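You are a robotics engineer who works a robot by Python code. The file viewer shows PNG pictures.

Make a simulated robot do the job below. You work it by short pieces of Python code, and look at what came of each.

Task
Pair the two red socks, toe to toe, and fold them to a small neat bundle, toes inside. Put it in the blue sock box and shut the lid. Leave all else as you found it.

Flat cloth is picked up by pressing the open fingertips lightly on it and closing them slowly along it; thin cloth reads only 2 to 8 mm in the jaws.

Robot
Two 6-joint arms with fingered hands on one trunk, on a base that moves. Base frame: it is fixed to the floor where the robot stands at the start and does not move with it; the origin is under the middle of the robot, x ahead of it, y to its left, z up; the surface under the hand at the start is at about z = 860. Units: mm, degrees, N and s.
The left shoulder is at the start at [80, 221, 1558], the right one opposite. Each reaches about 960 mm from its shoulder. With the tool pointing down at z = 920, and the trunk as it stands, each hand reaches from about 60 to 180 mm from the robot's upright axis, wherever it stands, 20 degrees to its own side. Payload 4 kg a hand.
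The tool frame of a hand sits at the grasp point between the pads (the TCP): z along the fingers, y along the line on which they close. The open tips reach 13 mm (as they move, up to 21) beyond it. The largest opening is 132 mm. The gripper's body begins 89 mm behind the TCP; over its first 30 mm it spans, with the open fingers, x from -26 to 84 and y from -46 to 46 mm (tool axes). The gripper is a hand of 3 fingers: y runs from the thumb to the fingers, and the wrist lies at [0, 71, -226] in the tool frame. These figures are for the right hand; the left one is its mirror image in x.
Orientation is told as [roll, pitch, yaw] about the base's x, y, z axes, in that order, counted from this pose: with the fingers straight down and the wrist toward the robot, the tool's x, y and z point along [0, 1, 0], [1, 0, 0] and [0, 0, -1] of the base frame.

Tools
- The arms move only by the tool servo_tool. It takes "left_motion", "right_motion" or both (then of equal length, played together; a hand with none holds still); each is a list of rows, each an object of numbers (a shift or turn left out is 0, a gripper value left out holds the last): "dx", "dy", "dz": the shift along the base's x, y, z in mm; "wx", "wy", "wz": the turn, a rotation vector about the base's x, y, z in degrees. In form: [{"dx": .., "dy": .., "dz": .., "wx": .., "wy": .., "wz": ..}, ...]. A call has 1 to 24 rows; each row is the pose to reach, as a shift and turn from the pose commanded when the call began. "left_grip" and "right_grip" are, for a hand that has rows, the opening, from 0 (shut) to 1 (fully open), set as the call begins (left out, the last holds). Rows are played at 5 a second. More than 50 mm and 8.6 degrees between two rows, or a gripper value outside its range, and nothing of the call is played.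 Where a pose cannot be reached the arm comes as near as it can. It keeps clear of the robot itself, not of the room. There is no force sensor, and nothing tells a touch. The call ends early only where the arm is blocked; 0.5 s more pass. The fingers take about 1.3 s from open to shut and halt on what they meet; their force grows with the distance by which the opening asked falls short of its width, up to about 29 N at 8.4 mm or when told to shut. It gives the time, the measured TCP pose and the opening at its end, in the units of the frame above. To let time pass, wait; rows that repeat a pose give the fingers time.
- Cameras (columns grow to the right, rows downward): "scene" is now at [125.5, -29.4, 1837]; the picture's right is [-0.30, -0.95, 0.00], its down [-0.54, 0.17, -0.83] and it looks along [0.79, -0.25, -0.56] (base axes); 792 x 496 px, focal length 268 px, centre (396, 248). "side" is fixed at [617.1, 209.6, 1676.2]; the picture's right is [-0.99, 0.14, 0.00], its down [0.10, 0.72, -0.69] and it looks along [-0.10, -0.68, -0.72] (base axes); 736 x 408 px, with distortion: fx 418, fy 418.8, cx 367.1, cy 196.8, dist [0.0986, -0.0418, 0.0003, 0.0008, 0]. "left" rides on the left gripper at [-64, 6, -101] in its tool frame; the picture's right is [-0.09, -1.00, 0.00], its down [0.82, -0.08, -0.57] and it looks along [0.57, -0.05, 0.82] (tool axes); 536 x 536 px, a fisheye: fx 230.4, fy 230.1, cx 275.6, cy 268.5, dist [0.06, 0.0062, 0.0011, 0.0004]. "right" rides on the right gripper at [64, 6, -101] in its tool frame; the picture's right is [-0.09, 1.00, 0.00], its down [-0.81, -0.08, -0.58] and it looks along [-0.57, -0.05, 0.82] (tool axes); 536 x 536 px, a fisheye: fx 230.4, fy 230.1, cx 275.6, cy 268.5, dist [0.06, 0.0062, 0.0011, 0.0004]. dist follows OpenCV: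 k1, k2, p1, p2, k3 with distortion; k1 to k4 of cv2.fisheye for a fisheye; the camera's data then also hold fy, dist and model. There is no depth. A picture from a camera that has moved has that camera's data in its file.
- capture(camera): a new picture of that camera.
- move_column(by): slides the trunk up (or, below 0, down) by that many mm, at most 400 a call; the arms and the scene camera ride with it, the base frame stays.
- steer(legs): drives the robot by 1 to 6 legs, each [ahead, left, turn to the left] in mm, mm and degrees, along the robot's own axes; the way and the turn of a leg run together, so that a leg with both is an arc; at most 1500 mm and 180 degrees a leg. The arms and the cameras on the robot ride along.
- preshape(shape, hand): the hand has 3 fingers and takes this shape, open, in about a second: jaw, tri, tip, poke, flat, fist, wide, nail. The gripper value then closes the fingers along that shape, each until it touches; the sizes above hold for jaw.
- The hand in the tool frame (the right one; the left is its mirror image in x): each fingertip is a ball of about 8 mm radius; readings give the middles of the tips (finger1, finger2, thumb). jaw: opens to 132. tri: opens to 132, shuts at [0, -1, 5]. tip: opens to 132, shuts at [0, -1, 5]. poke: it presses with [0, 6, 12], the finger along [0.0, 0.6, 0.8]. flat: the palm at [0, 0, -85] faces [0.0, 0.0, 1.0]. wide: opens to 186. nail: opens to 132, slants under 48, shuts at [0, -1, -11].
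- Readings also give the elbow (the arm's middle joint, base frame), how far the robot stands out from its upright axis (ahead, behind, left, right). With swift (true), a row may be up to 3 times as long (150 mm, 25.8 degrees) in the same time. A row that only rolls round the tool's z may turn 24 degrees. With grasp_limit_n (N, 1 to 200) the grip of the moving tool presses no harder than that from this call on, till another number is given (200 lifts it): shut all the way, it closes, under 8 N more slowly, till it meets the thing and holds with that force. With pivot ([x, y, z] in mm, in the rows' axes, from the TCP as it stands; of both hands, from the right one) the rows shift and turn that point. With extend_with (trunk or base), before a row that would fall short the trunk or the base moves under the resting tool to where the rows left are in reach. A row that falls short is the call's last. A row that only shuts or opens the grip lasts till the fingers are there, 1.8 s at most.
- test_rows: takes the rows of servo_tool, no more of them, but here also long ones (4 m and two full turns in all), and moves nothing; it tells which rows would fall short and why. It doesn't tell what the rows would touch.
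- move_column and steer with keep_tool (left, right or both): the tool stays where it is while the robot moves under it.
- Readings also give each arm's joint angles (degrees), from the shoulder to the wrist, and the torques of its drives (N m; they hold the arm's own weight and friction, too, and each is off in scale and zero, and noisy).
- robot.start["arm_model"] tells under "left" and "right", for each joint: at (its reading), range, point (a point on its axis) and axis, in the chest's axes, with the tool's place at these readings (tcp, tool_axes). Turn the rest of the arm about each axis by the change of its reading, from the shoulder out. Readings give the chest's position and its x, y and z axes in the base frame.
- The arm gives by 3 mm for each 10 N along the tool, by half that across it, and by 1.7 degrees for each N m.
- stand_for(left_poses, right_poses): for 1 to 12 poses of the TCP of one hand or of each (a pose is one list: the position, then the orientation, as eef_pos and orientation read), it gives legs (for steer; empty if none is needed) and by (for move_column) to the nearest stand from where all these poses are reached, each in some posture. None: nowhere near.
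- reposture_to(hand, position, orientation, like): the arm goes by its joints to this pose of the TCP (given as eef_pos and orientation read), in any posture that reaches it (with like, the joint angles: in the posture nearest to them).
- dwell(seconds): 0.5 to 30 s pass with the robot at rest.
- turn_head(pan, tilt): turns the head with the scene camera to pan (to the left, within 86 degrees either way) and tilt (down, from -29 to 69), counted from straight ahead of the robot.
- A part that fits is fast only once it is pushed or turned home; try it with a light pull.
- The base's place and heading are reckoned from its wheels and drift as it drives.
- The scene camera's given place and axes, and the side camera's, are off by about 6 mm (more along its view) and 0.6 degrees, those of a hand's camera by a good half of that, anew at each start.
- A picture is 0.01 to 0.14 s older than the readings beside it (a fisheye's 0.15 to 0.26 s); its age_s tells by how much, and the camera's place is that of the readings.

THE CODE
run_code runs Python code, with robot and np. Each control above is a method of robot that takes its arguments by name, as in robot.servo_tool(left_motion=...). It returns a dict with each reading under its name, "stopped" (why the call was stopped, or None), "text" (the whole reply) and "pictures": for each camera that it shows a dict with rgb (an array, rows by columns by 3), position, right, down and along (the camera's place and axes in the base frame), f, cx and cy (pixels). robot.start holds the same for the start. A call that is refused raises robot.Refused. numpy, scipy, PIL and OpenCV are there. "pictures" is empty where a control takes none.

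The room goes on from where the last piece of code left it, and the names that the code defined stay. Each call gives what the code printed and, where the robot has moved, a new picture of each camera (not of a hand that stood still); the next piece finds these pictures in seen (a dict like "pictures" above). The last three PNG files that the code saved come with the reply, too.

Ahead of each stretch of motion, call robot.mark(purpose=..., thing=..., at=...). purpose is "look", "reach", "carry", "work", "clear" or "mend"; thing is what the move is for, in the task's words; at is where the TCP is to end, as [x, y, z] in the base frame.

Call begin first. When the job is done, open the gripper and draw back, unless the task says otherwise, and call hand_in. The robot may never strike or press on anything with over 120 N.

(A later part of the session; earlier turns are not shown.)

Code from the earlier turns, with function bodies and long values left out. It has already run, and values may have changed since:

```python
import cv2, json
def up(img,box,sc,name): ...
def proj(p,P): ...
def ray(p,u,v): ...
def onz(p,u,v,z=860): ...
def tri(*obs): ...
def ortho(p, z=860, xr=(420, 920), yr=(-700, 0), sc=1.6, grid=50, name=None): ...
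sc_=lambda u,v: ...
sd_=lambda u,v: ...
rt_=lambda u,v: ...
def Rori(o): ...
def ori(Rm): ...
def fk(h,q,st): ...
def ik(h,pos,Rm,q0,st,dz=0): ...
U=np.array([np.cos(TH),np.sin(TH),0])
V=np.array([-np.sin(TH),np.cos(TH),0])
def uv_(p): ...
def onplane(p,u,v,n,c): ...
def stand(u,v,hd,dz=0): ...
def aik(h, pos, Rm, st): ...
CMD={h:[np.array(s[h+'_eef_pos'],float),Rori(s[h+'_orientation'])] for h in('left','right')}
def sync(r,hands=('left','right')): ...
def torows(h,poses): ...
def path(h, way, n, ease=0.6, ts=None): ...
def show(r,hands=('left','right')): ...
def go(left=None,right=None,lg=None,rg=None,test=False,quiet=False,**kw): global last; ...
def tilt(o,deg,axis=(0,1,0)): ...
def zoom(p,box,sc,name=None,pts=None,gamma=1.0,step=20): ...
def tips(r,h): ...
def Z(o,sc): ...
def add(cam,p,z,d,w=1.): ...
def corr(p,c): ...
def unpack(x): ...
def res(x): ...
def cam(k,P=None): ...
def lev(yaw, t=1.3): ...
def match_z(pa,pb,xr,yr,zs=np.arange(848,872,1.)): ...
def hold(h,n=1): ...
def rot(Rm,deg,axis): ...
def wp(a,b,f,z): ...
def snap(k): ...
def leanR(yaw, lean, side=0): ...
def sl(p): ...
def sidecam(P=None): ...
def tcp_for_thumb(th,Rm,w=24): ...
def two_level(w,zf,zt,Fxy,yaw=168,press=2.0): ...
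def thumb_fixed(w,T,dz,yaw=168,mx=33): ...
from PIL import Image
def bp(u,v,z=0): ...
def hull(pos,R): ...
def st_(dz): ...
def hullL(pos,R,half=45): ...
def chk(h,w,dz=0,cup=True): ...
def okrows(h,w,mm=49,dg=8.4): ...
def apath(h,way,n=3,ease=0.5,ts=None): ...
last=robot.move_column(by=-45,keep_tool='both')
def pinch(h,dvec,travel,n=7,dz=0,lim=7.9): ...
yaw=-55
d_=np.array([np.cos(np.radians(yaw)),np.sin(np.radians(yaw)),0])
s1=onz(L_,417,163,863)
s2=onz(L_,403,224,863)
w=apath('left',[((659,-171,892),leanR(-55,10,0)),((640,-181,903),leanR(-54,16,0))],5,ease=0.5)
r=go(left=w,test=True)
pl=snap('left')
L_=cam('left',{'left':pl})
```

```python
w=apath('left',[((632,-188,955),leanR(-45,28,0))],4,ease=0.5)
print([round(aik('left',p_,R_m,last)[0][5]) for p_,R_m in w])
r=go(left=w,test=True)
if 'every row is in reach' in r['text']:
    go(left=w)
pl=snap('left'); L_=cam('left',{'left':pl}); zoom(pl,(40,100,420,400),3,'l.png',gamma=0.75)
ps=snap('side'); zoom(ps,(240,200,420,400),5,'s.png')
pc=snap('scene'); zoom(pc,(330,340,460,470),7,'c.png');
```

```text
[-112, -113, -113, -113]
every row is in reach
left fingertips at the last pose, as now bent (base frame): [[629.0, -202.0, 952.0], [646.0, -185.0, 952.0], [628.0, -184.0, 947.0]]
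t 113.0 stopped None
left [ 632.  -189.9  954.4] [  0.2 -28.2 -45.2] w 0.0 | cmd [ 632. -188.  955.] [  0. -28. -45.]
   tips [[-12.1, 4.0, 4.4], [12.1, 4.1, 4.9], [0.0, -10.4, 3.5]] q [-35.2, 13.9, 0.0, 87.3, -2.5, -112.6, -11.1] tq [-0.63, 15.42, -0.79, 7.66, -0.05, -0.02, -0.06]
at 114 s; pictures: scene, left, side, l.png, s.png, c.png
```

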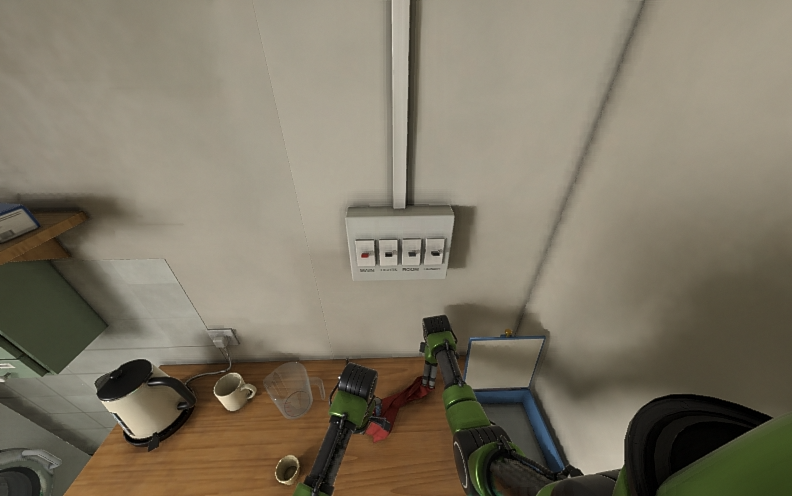

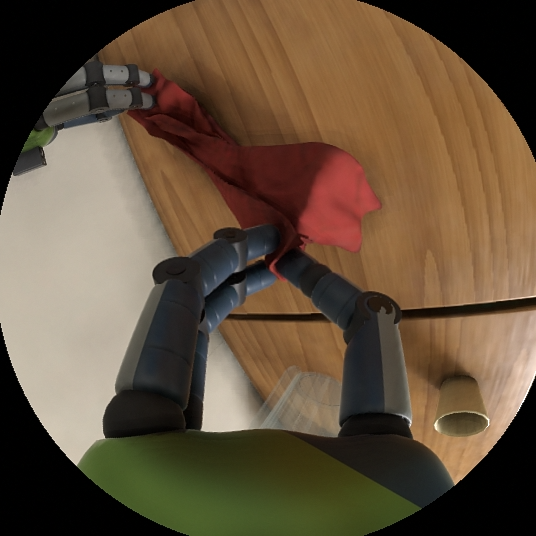

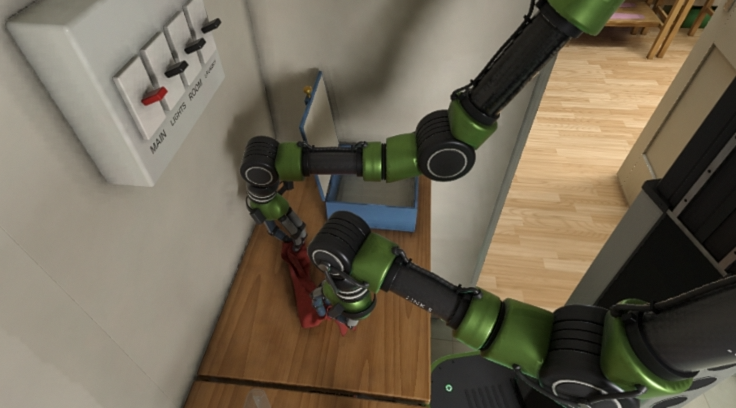

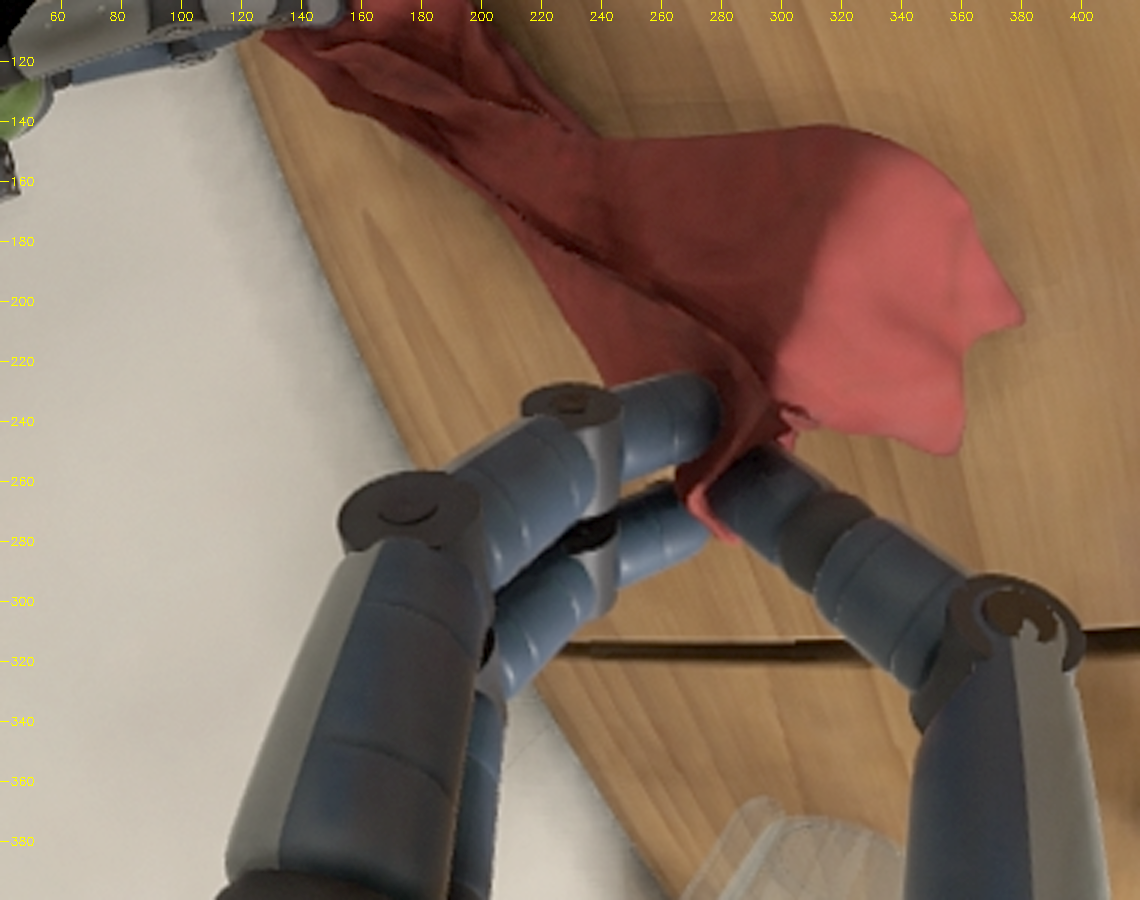

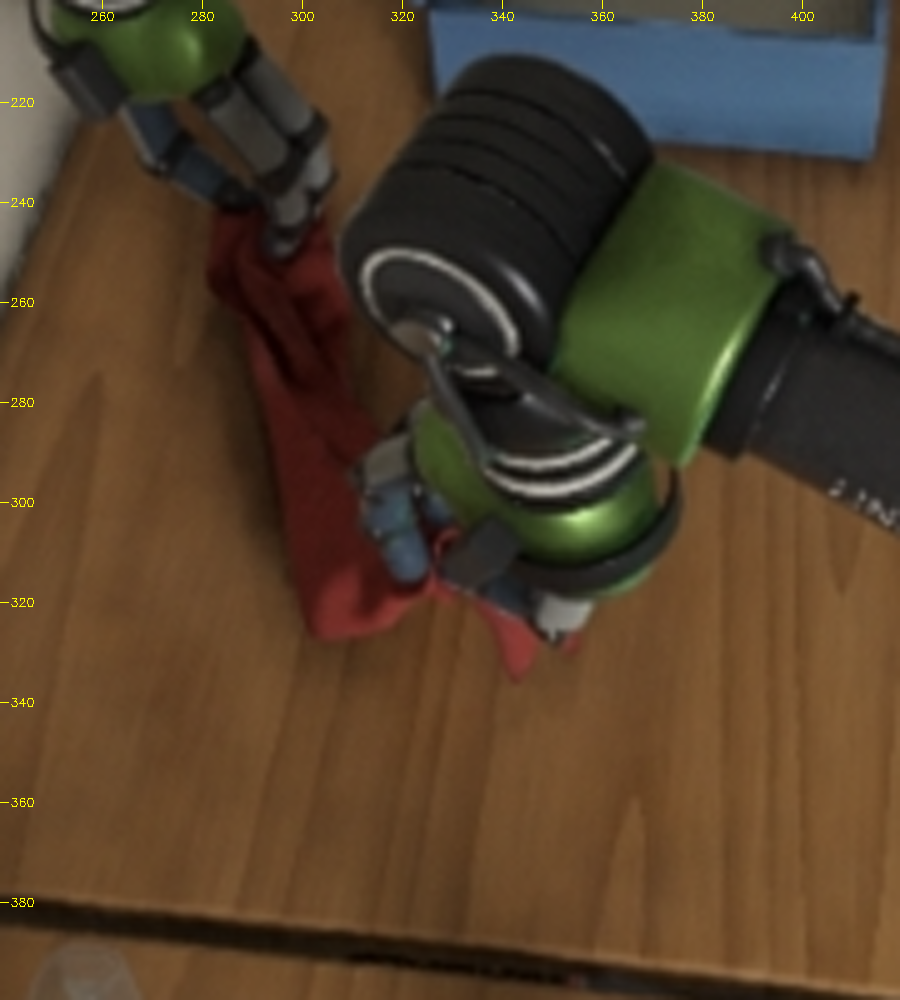

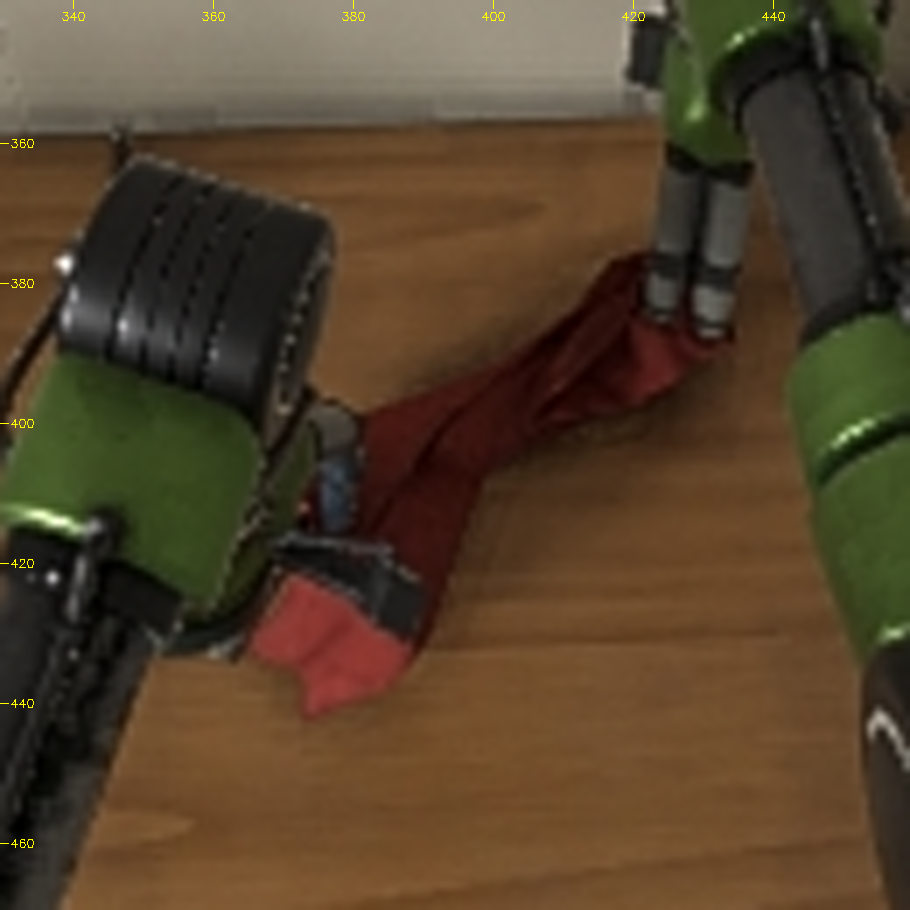

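```python
def both(wl,wr,n=4,ease=0.5,tl=None,tr=None):
    while True:
        a=path('left',wl,n,ease,tl); b=path('right',wr,n,ease,tr)
        if okrows('left',a) and okrows('right',b): return a,b
        n+=1
def segd(a0,a1,b0,b1):
    t=np.linspace(0,1,21)[:,None]; A=a0+(a1-a0)*t; B=b0+(b1-b0)*t
    return np.linalg.norm(A[:,None]-B[None],axis=-1).min()
def armsegs(h,p_,R_m):
    q,D,pts=aik(h,p_,R_m,last); g=p_+R_m@np.array([0,0,-60.]); g2=p_+R_m@np.array([0,0,-120.])
    return q,D,[(pts[1],pts[3]),(pts[3],pts[5]),(pts[5],g2),(g2,g)]
def chk2(a,b,every=2):
    for i in list(range(0,len(a),every))+[len(a)-1]:
        ql,Dl,sl=armsegs('left',*a[i]); qr,Dr,sr=armsegs('right',*b[i])
        H=hull(*b[i])
        print(i,a[i][0].round(),ql[4:].round(),round(Dl),'|',b[i][0].round(),qr[4:].round(),round(Dr),'| span %.0f armgap %.0f umax %.0f vmin %.0f'%(np.linalg.norm(a[i][0]-b[i][0]),min(segd(*x,*y) for x in sl for y in sr),(H@U).max(),(H@V).min()))
robot.mark(purpose='mend',thing='red socks, to take the twist out and lay them flat',at=[520,-212,1015])
a,b=both([((612,-180,985),leanR(0,38,0)),((565,-188,1010),leanR(50,24,0)),((520,-212,1015),leanR(100,4,0))],[((690,-385,995),leanR(150,25,0))],ease=0.25)
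print(len(a)); chk2(a,b)
r=go(left=a,right=b,test=True)
```

```text
21
0 [ 631. -186.  959.] [  -1. -113.   -5.] 566 | [ 693. -388.  908.] [  -5.  -78. -156.] 637 | span 217 armgap 230 umax 880 vmin -310
2 [ 626. -183.  968.] [   0. -112.   10.] 550 | [ 693. -388.  916.] [  -5.  -79. -156.] 632 | span 221 armgap 224 umax 880 vmin -310
4 [ 620. -181.  977.] [   2. -110.   27.] 536 | [ 692. -387.  924.] [  -5.  -81. -157.] 626 | span 225 armgap 212 umax 879 vmin -309
6 [ 611. -180.  986.] [   2. -108.   45.] 529 | [ 692. -387.  933.] [  -5.  -82. -157.] 620 | span 228 armgap 195 umax 878 vmin -309
8 [ 598. -181.  995.] [   7. -110.   62.] 531 | [ 692. -387.  943.] [  -5.  -84. -157.] 614 | span 232 armgap 181 umax 878 vmin -308
10 [ 582. -184. 1004.] [  12. -111.   80.] 533 | [ 691. -386.  952.] [  -5.  -85. -157.] 607 | span 236 armgap 168 umax 877 vmin -308
12 [ 567. -188. 1010.] [  16. -109.   97.] 535 | [ 691. -386.  962.] [  -5.  -87. -158.] 601 | span 239 armgap 159 umax 876 vmin -307
14 [ 553. -192. 1012.] [  20. -104.  111.] 523 | [ 691. -386.  971.] [  -6.  -88. -158.] 596 | span 241 armgap 160 umax 875 vmin -307
16 [ 541. -198. 1014.] [ 22. -97. 124.] 509 | [ 690. -385.  980.] [  -6.  -89. -158.] 590 | span 242 armgap 161 umax 874 vmin -306
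18 [ 530. -205. 1015.] [ 23. -90. 135.] 495 | [ 690. -385.  988.] [  -6.  -90. -158.] 585 | span 243 armgap 162 umax 874 vmin -306
20 [ 520. -212. 1015.] [ 21. -84. 145.] 483 | [ 690. -385.  995.] [  -6.  -91. -159.] 581 | span 243 armgap 163 umax 873 vmin -306
20 [ 520. -212. 1015.] [ 21. -84. 145.] 483 | [ 690. -385.  995.] [  -6.  -91. -159.] 581 | span 243 armgap 163 umax 873 vmin -306
every row is in reach
left fingertips at the last pose, as now bent (base frame): [[532.0, -207.0, 1009.0], [509.0, -211.0, 1009.0], [523.0, -223.0, 1010.0]]
right fingertips at the last pose, as now bent (base frame): [[678.0, -395.0, 991.0], [690.0, -374.0, 992.0], [697.0, -392.0, 986.0]]
at 114 s; pictures: scene, side
```

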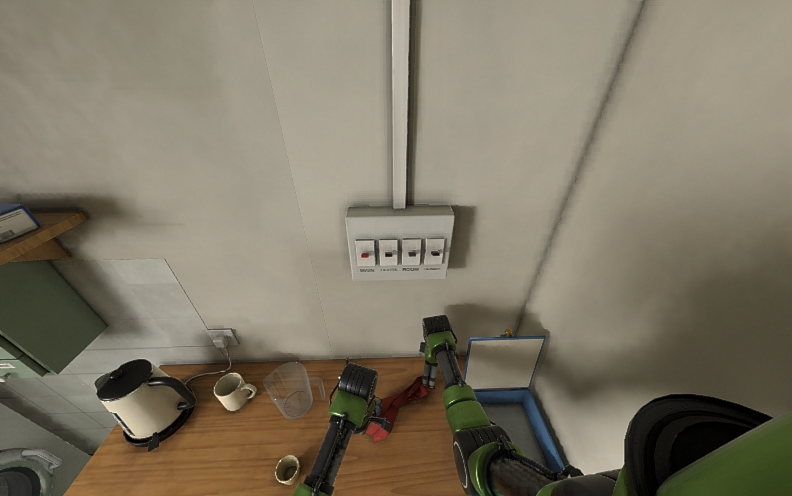

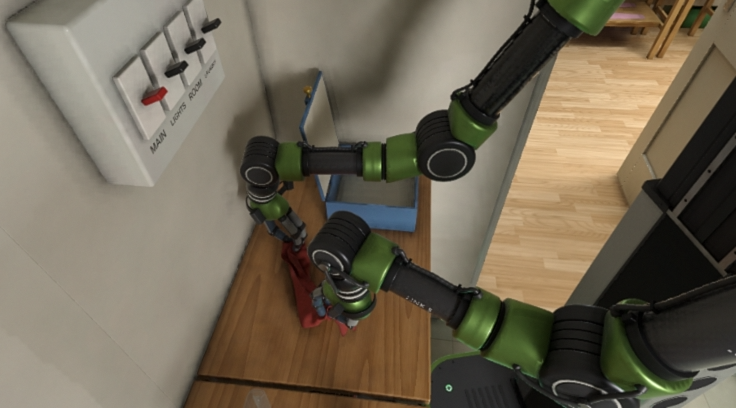

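```python
a,b=both([((612,-184,985),leanR(0,38,0)),((568,-192,1010),leanR(50,24,0)),((526,-216,1015),leanR(100,4,0))],[((690,-385,995),leanR(150,25,0))],ease=0.25)
go(left=a,right=b)
pl=snap('left'); ps=snap('side'); pc=snap('scene'); pr=snap('right')
Image.fromarray((255*(cv2.resize(pl['rgb'],None,fx=2,fy=2,interpolation=cv2.INTER_CUBIC)/255.)**0.75).astype(np.uint8)).save('l.png')
zoom(ps,(240,190,420,390),5,'s.png',gamma=0.8)
zoom(pc,(330,340,470,490),7,'c.png',gamma=0.8);
```

```text
t 118.9 stopped None
left [ 527.3 -216.6 1013.2] [  0.1  -4.  100. ] w 0.0 | cmd [ 526. -216. 1015.] [ -0.  -4. 100.]
   tips [[-11.8, 3.1, 4.6], [12.1, 4.1, 4.9], [0.0, -10.4, 3.5]] q [-42.4, 6.2, 0.0, 106.9, 21.4, -83.8, 145.2] tq [-0.14, 12.81, -0.83, 7.48, 0.29, 0.23, -0.1]
right [ 690.4 -387.9  993.7] [ -0.3 -25.4 149.8] w 0.0 | cmd [ 690. -385.  995.] [  0. -25. 150.]
   tips [[11.0, 4.4, 5.8], [-12.0, 4.2, 5.2], [-0.5, -11.3, 3.7]] q [8.8, 20.1, 0.0, 85.4, -5.2, -91.7, -158.8] tq [0.6, 14.65, -1.24, 7.76, -0.03, 0.08, 0.18]
at 119 s; pictures: scene, right, left, side, l.png, s.png, c.png
```

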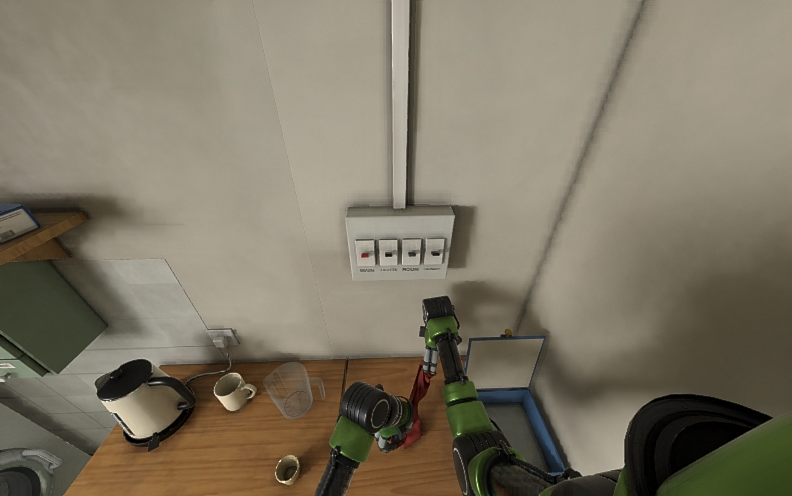

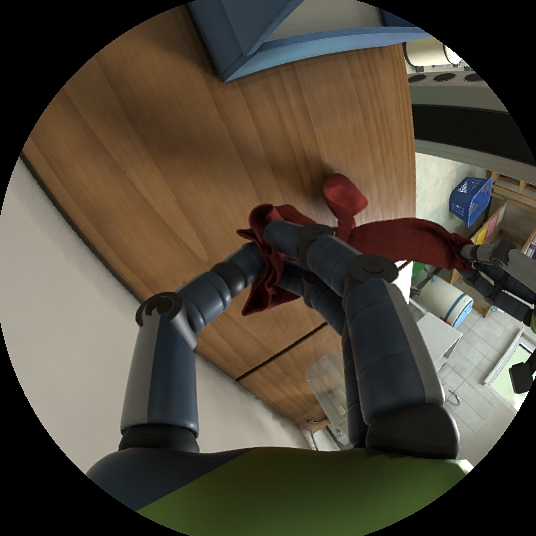

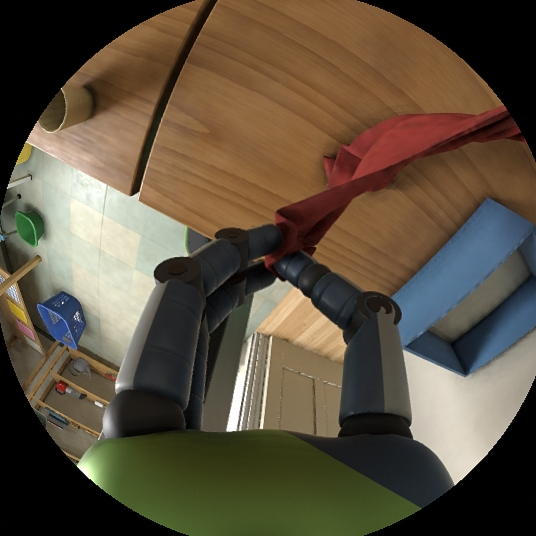

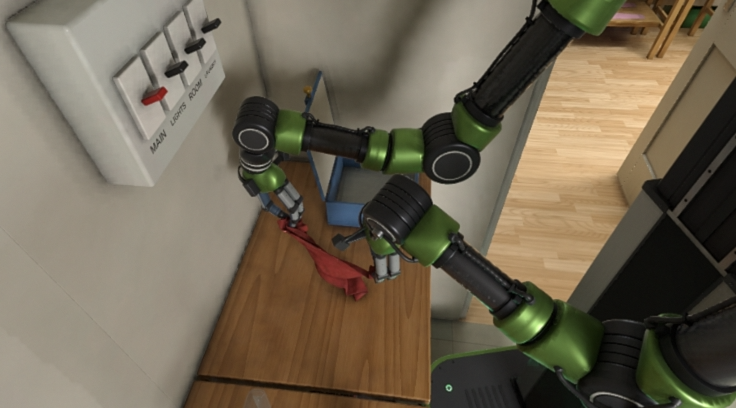

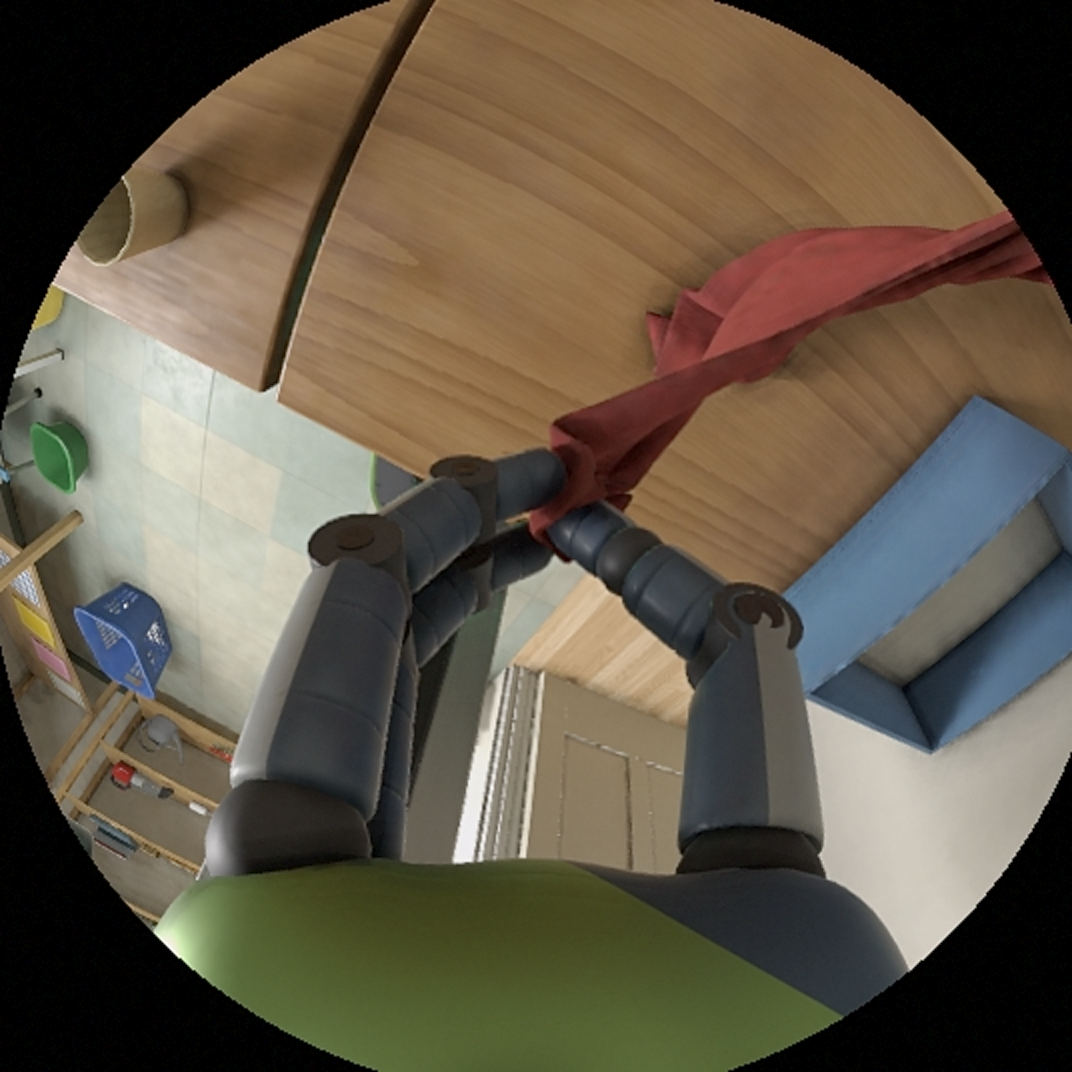

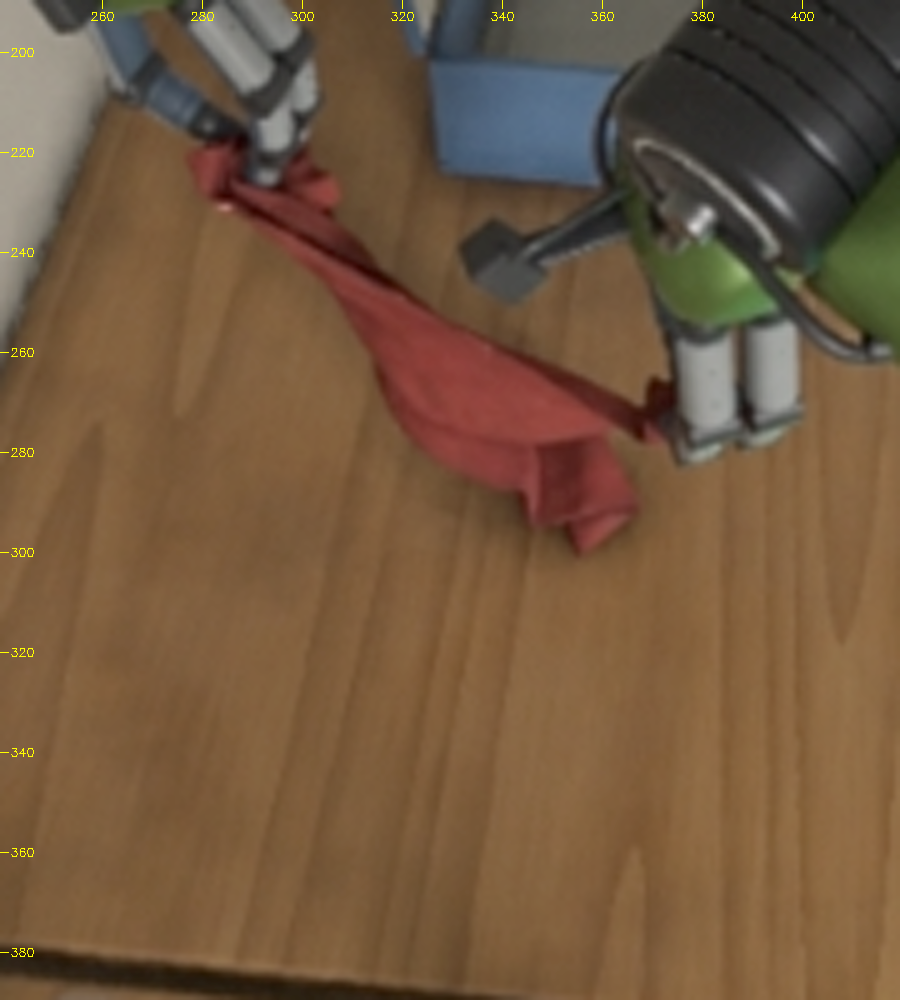

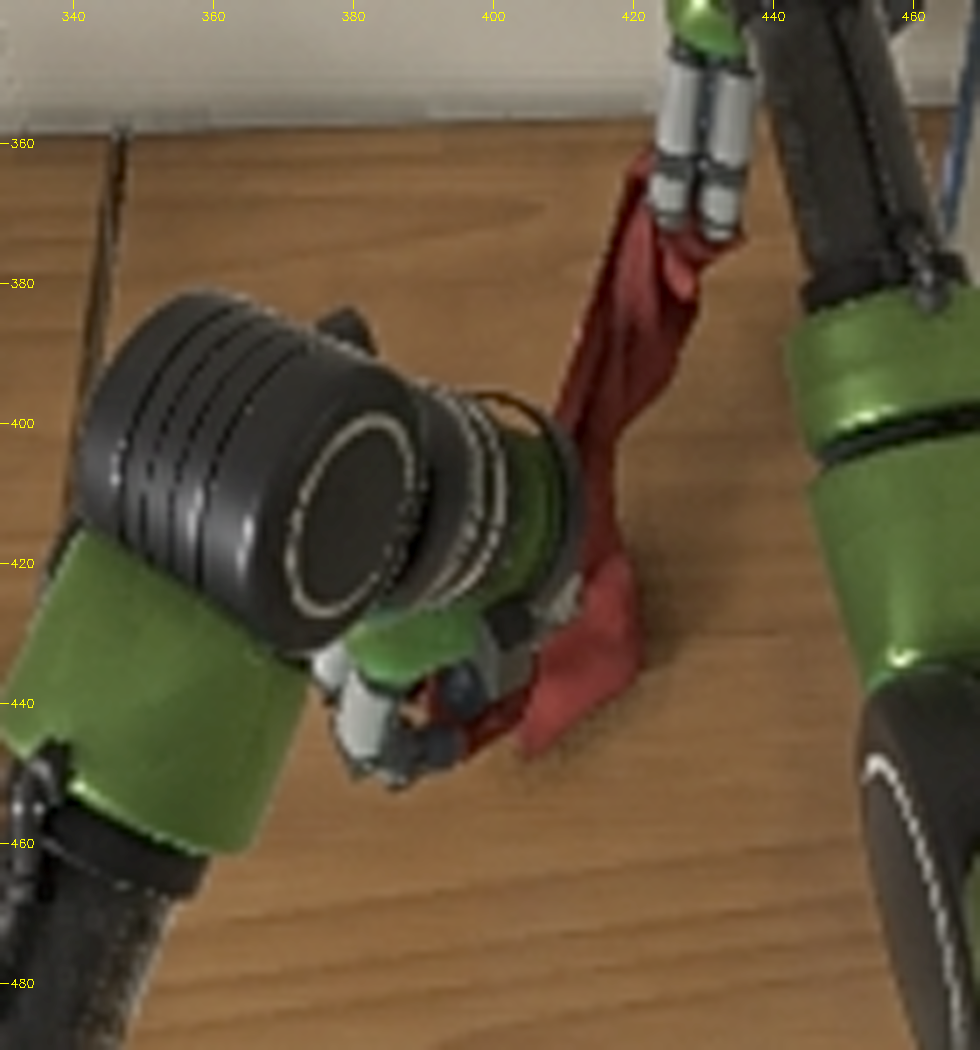

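```python
pl=snap('left'); ps=snap('side'); pc=snap('scene'); pr=snap('right')
P={'side':ps,'right':pr,'scene':pc,'left':pl}
S_=sidecam(P); R_=cam('right',P); C_=cam('scene',P); L_=cam('left',P)
zoom(pl,(260,80,536,280),5,'l.png',gamma=0.7)
zoom(pr,(230,150,480,330),5,'r.png',gamma=0.6)
a_=zoom(ps,(270,210,390,310),9,'s.png',gamma=0.8,step=10)
print('B spike',tri((S_,356,300),(L_,323.5,157)),tri((S_,356,300),(C_,404,447)))
print('B corner',tri((S_,346,294.5),(L_,342,145)))
print('A heel',tri((S_,347,278),(L_,353,178)),tri((S_,347,278),(L_,365,155)))
print(onz(S_,367,291,863),onz(C_,421,434,865),onz(R_,337,173,865))
```

```text
B spike (array([ 572.1, -247.1,  862.3]), [0.8, 0.8]) (array([ 567.5, -269.1,  817.4]), [4.4, 4.4])
B corner (array([ 591.5, -260.5,  867.1]), [1.6, 1.6])
A heel (array([ 579.7, -258.8,  939.4]), [9.7, 9.7]) (array([ 588.8, -272.8,  911.6]), [0.8, 0.8])
[ 546.3 -264.8  863. ] [ 565.4 -320.3  865. ] [ 562.2 -320.5  865. ]
at 119 s; pictures: l.png, r.png, s.png
```

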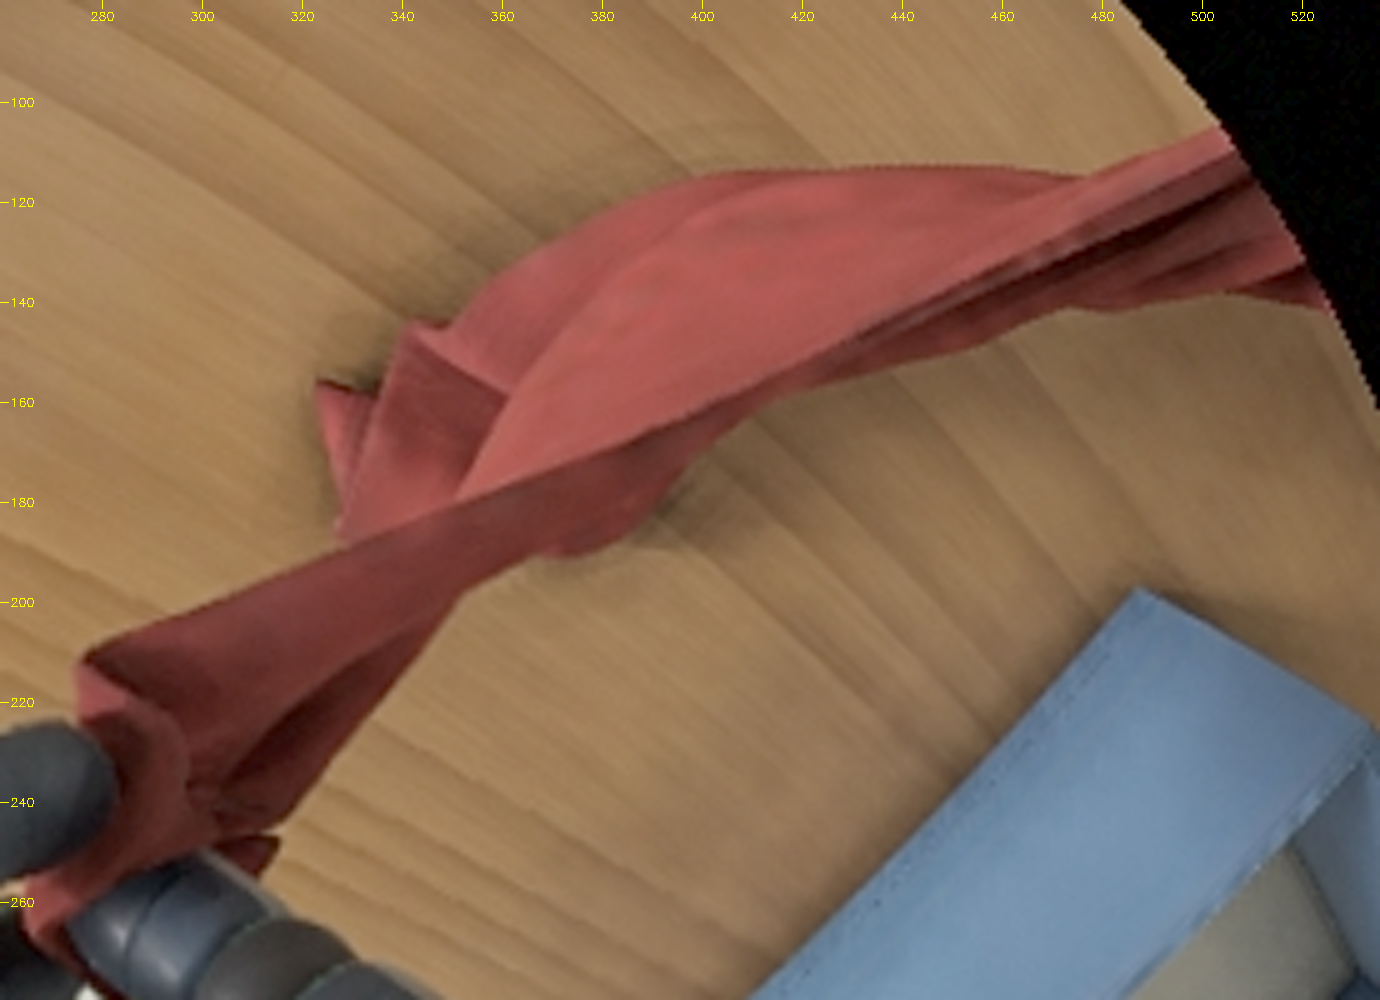

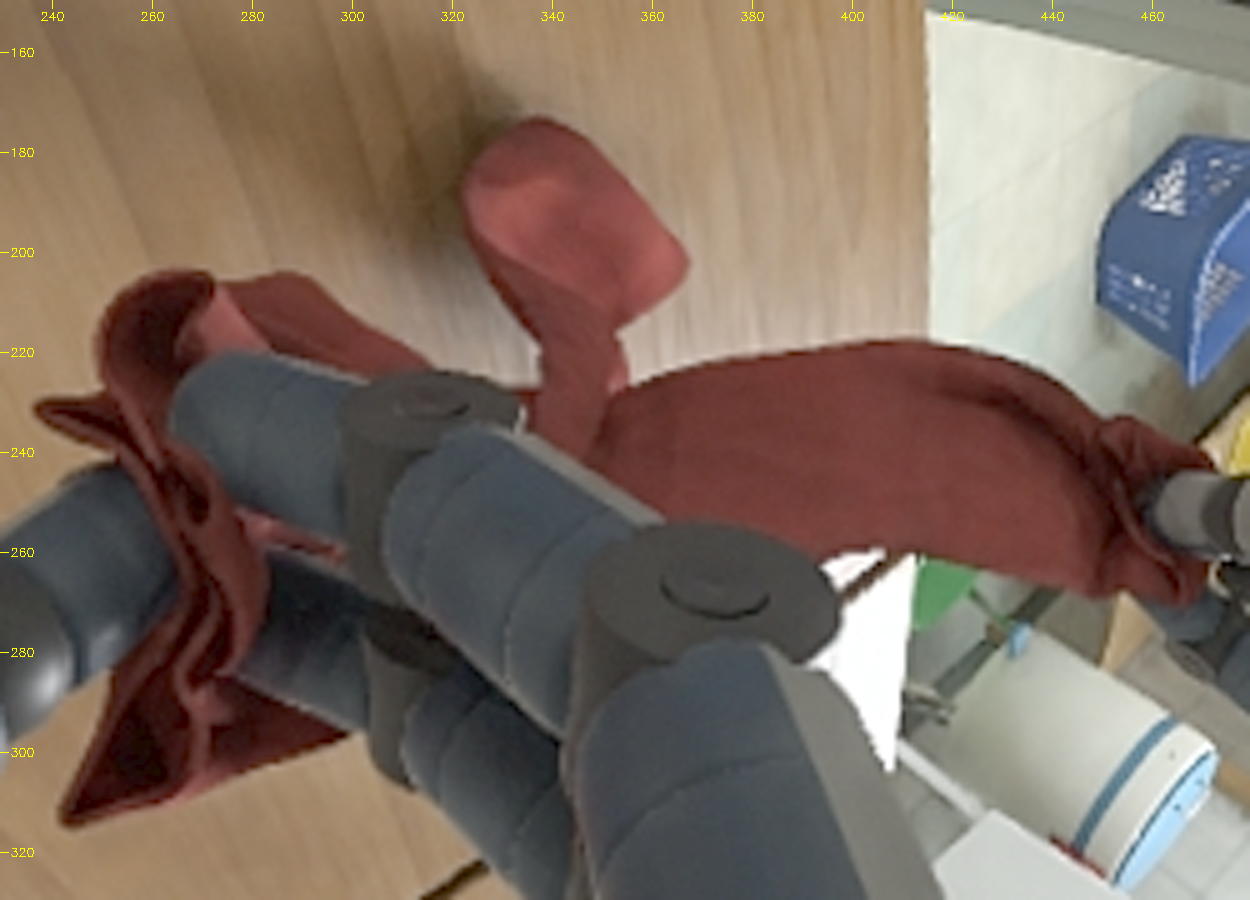

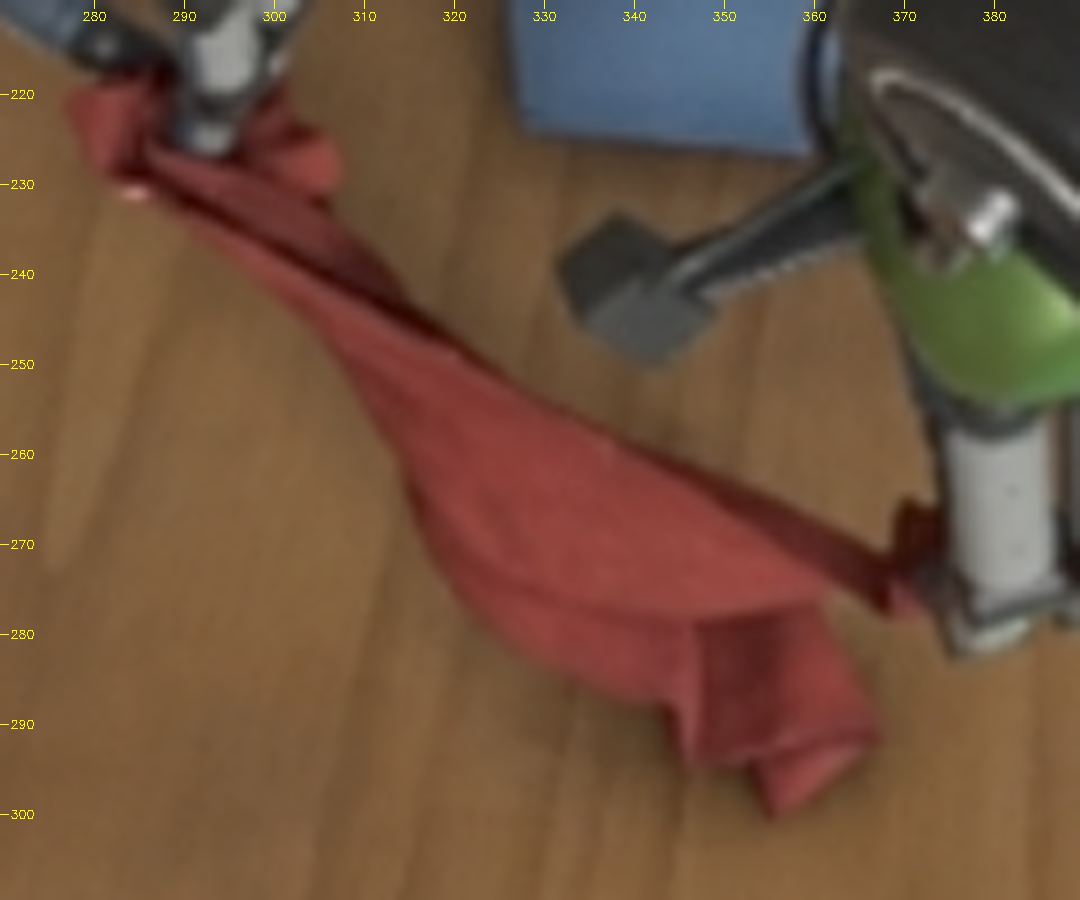

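```python
def armsegs(h,p_,R_m,dz=0):
    q,D,pts=aik(h,p_,R_m,st_(dz)); g=p_+R_m@np.array([0,0,-60.]); g2=p_+R_m@np.array([0,0,-120.])
    return q,D,[(pts[1],pts[3]),(pts[3],pts[5]),(pts[5],g2),(g2,g)]
def chk2(a,b,every=2,dz=0):
    for i in sorted(set(list(range(0,len(a),every))+[len(a)-1])):
        ql,Dl,sl=armsegs('left',*a[i],dz); qr,Dr,sr=armsegs('right',*b[i],dz)
        H=hull(*b[i])
        print(i,a[i][0].round(),ql[4:].round(),round(Dl),'|',b[i][0].round(),qr[3:].round(),round(Dr),'| span %.0f armgap %.0f umax %.0f vmin %.0f'%(np.linalg.norm(a[i][0]-b[i][0]),min(segd(*x,*y) for x in sl for y in sr),(H@U).max(),(H@V).min()))
wl=[((550,-150,1040),leanR(105,0,0)),((565,-105,1070),leanR(105,0,0))]
wr=[((635,-335,1120),leanR(158,0,0)),((505,-288,1180),leanR(160,-22,0))]
a,b=both(wl,wr,n=10,ease=0.6,tl=[0,.5,1],tr=[0,.5,1])
for dz in (0,45,70): print(dz); chk2(a,b,3,dz)
```

```text
0
0 [ 529. -207. 1018.] [ 22. -84. 145.] 484 | [ 687. -379. 1013.] [  90.   -7.  -93. -159.] 560 | span 234 armgap 166 umax 864 vmin -299
3 [ 545. -165. 1033.] [ 25. -86. 142.] 458 | [ 654. -348. 1096.] [ 117.  -13.  -96. -161.] 439 | span 222 armgap 201 umax 802 vmin -268
6 [ 559. -125. 1054.] [ 29. -91. 140.] 437 | [ 581. -311. 1157.] [ 142.  -26.  -92. -158.] 307 | span 214 armgap 187 umax 710 vmin -245
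9 [ 565. -105. 1070.] [ 30. -95. 139.] 426 | [ 505. -288. 1180.] [ 155.  -45.  -87. -146.] 233 | span 222 armgap 198 umax 620 vmin -239
45
0 [ 529. -207. 1018.] [ 23. -78. 142.] 510 | [ 687. -379. 1013.] [  84.   -7.  -86. -158.] 582 | span 234 armgap 178 umax 864 vmin -299
3 [ 545. -165. 1033.] [ 26. -80. 139.] 484 | [ 654. -348. 1096.] [ 113.  -13.  -89. -159.] 460 | span 222 armgap 210 umax 802 vmin -268
6 [ 559. -125. 1054.] [ 29. -84. 136.] 462 | [ 581. -311. 1157.] [ 138.  -26.  -83. -154.] 331 | span 214 armgap 187 umax 710 vmin -245
9 [ 565. -105. 1070.] [ 30. -88. 135.] 451 | [ 505. -288. 1180.] [ 149.  -45.  -79. -138.] 264 | span 222 armgap 198 umax 620 vmin -239
70
0 [ 529. -207. 1018.] [ 23. -74. 140.] 525 | [ 687. -379. 1013.] [  81.   -7.  -82. -158.] 596 | span 234 armgap 185 umax 864 vmin -299
3 [ 545. -165. 1033.] [ 26. -76. 137.] 500 | [ 654. -348. 1096.] [ 110.  -13.  -85. -158.] 473 | span 222 armgap 215 umax 802 vmin -268
6 [ 559. -125. 1054.] [ 29. -81. 134.] 478 | [ 581. -311. 1157.] [ 135.  -26.  -79. -151.] 346 | span 214 armgap 187 umax 710 vmin -245
9 [ 565. -105. 1070.] [ 30. -84. 133.] 466 | [ 505. -288. 1180.] [ 146.  -46.  -75. -134.] 283 | span 222 armgap 198 umax 620 vmin -239
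at 119 s; pictures: none, as the robot has not moved
```

```python
wl=[((550,-158,1045),leanR(105,0,0)),((570,-118,1085),leanR(108,0,0))]
wr=[((640,-335,1150),leanR(158,4,0)),((518,-285,1207),leanR(163,-6,0))]
a,b=both(wl,wr,n=12,ease=0.6,tl=[0,.5,1],tr=[0,.5,1]); chk2(a,b,2)
r=go(left=a,right=b,test=True)
if 'every row is in reach' in r['text']:
    go(left=a,right=b)
    pl=snap('left'); ps=snap('side'); pc=snap('scene'); pr=snap('right')
    Image.fromarray((255*(cv2.resize(pl['rgb'],None,fx=2,fy=2,interpolation=cv2.INTER_CUBIC)/255.)**0.75).astype(np.uint8)).save('l.png')
    zoom(ps,(290,130,470,380),4,'s.png',gamma=0.8)
    zoom(pr,(150,130,420,400),4,'r.png',gamma=0.7)
```

```text
0 [ 528. -210. 1017.] [ 22. -84. 145.] 485 | [ 688. -380. 1013.] [  89.   -6.  -93. -159.] 564 | span 234 armgap 165 umax 867 vmin -300
2 [ 536. -191. 1026.] [ 23. -85. 144.] 472 | [ 678. -366. 1069.] [ 103.   -9.  -98. -160.] 507 | span 229 armgap 180 umax 840 vmin -285
4 [ 545. -169. 1038.] [ 25. -87. 143.] 457 | [ 655. -346. 1128.] [ 118.  -12. -103. -162.] 434 | span 227 armgap 201 umax 804 vmin -266
6 [ 555. -148. 1053.] [ 27. -89. 143.] 443 | [ 622. -324. 1168.] [ 131.  -16. -106. -164.] 369 | span 221 armgap 198 umax 762 vmin -250
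8 [ 563. -132. 1068.] [ 27. -92. 143.] 434 | [ 575. -304. 1194.] [ 142.  -20. -109. -164.] 306 | span 214 armgap 185 umax 709 vmin -242
10 [ 568. -121. 1081.] [ 28. -94. 143.] 427 | [ 532. -290. 1206.] [ 151.  -25. -111. -164.] 257 | span 213 armgap 184 umax 660 vmin -237
11 [ 570. -118. 1085.] [ 28. -95. 144.] 425 | [ 518. -285. 1207.] [ 153.  -27. -110. -163.] 243 | span 213 armgap 186 umax 645 vmin -236
right hand would fall short: row 10, 11, 12 (row 10: joint 3 at its end (1 is at the shoulder); short by 4.0 mm and 0.0 degrees; no clear posture reaches the last pose from here; it does with the base -71.0 mm ahead and 71.0 to the left; it does with the tool turned by [-14.0, 4.0, -2.0] degrees about the base axes; with extend_with the robot looks for a place from which the rows are in reach)
left fingertips at the last pose, as now bent (base frame): [[582.0, -113.0, 1079.0], [559.0, -119.0, 1079.0], [574.0, -129.0, 1081.0]]
right fingertips at the last pose, as now bent (base frame): [[511.0, -299.0, 1200.0], [517.0, -275.0, 1201.0], [528.0, -291.0, 1203.0]]
at 119 s; pictures: scene, side
```

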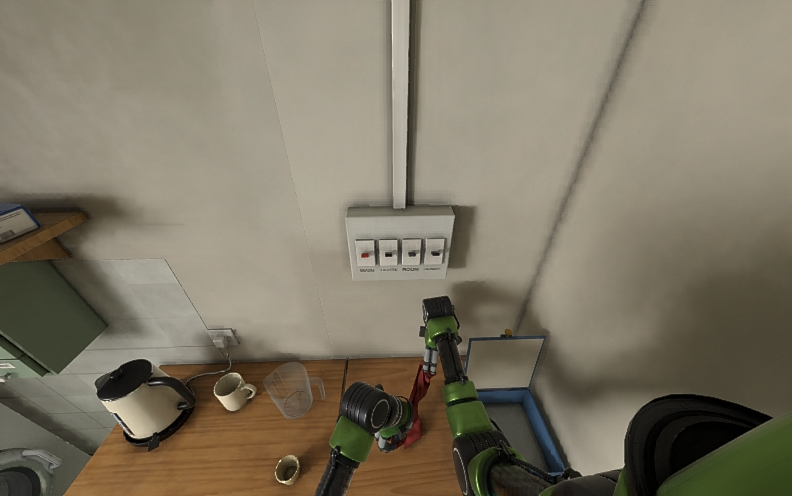

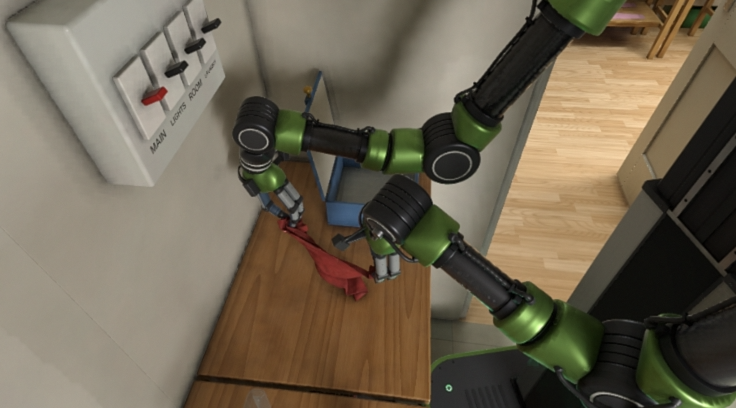

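```python
wl=[((550,-158,1045),leanR(105,0,0)),((572,-112,1085),leanR(108,0,0))]
wr=[((640,-335,1150),leanR(158,6,0)),((524,-282,1207),leanR(163,1,0))]
a,b=both(wl,wr,n=12,ease=0.6,tl=[0,.5,1],tr=[0,.5,1]); chk2(a,b,4,60)
last=robot.move_column(by=60,keep_tool='both'); show(last,['left','right']); print(last['chest position'],last['trunk travel left (down, up)'] if 'trunk travel left (down, up)' in last else '')
r=go(left=a,right=b,test=True)
if 'every row is in reach' in r['text']:
    go(left=a,right=b)
    pl=snap('left'); ps=snap('side'); pc=snap('scene'); pr=snap('right')
    Image.fromarray((255*(cv2.resize(pl['rgb'],None,fx=2,fy=2,interpolation=cv2.INTER_CUBIC)/255.)**0.75).astype(np.uint8)).save('l.png')
    zoom(ps,(290,130,470,380),4,'s.png',gamma=0.8)
    zoom(pr,(150,130,420,400),4,'r.png',gamma=0.7)
```

```text
0 [ 528. -210. 1017.] [ 23. -75. 141.] 520 | [ 688. -381. 1013.] [  81.   -6.  -84. -158.] 595 | span 234 armgap 181 umax 867 vmin -301
4 [ 545. -169. 1038.] [ 26. -77. 139.] 492 | [ 655. -346. 1128.] [ 112.  -11.  -94. -160.] 463 | span 227 armgap 217 umax 804 vmin -267
8 [ 564. -128. 1068.] [ 28. -83. 138.] 467 | [ 578. -303. 1194.] [ 135.  -17. -103. -161.] 346 | span 216 armgap 188 umax 714 vmin -240
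11 [ 572. -112. 1085.] [ 28. -86. 138.] 456 | [ 524. -282. 1207.] [ 145.  -21. -105. -159.] 291 | span 215 armgap 187 umax 655 vmin -233
t 120.6 stopped None
left [ 526.2 -215.7 1012.6] [ 0.1 -4.1 99.9] w 0.0 | cmd [ 526. -216. 1015.] [ -0.  -4. 100.]
   tips [[-11.8, 3.1, 4.6], [12.1, 4.1, 4.9], [0.0, -10.4, 3.5]] q [-42.5, 4.3, 0.0, 98.9, 22.1, -74.6, 141.5] tq [0.38, 12.43, -0.61, 7.91, 0.42, 0.16, -0.08]
right [ 689.5 -387.5  993.5] [ -0.5 -25.1 149.9] w 0.0 | cmd [ 690. -385.  995.] [  0. -25. 150.]
   tips [[11.0, 4.4, 5.8], [-12.0, 4.2, 5.2], [-0.5, -11.3, 3.7]] q [8.8, 19.2, 0.0, 76.9, -5.3, -81.9, -157.8] tq [0.97, 13.54, -1.27, 8.19, -0.03, -0.07, 0.07]
[136.9, -112.0, 1573.0] [-826.0, 14.0]
every row is in reach
left fingertips at the last pose, as now bent (base frame): [[583.0, -106.0, 1078.0], [560.0, -112.0, 1078.0], [576.0, -122.0, 1080.0]]
right fingertips at the last pose, as now bent (base frame): [[517.0, -294.0, 1200.0], [523.0, -271.0, 1201.0], [535.0, -287.0, 1202.0]]
t 123.7 stopped None
left [ 572.2 -113.7 1081.9] [  0.2  -0.2 108. ] w 0.0 | cmd [ 572. -112. 1085.] [  0.   0. 108.]
   tips [[-11.8, 3.1, 4.6], [12.1, 4.1, 4.9], [0.0, -10.4, 3.5]] q [-25.3, 1.2, 0.0, 113.6, 28.1, -85.8, 138.2] tq [-0.41, 11.45, -0.83, 7.08, 0.23, 0.4, -0.07]
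right [ 525.1 -284.2 1205.8] [ -0.1  -0.9 163.1] w 0.0 | cmd [ 524. -282. 1207.] [  0.  -1. 163.]
   tips [[11.0, 4.4, 5.8], [-11.7, 4.8, 5.3], [-0.5, -11.3, 3.7]] q [-14.7, -5.5, 0.0, 145.4, -20.2, -104.5, -159.1] tq [1.04, 5.28, -1.02, 5.99, 0.0, 0.28, 0.09]
at 126 s; pictures: scene, right, left, side, l.png, s.png, r.png
```

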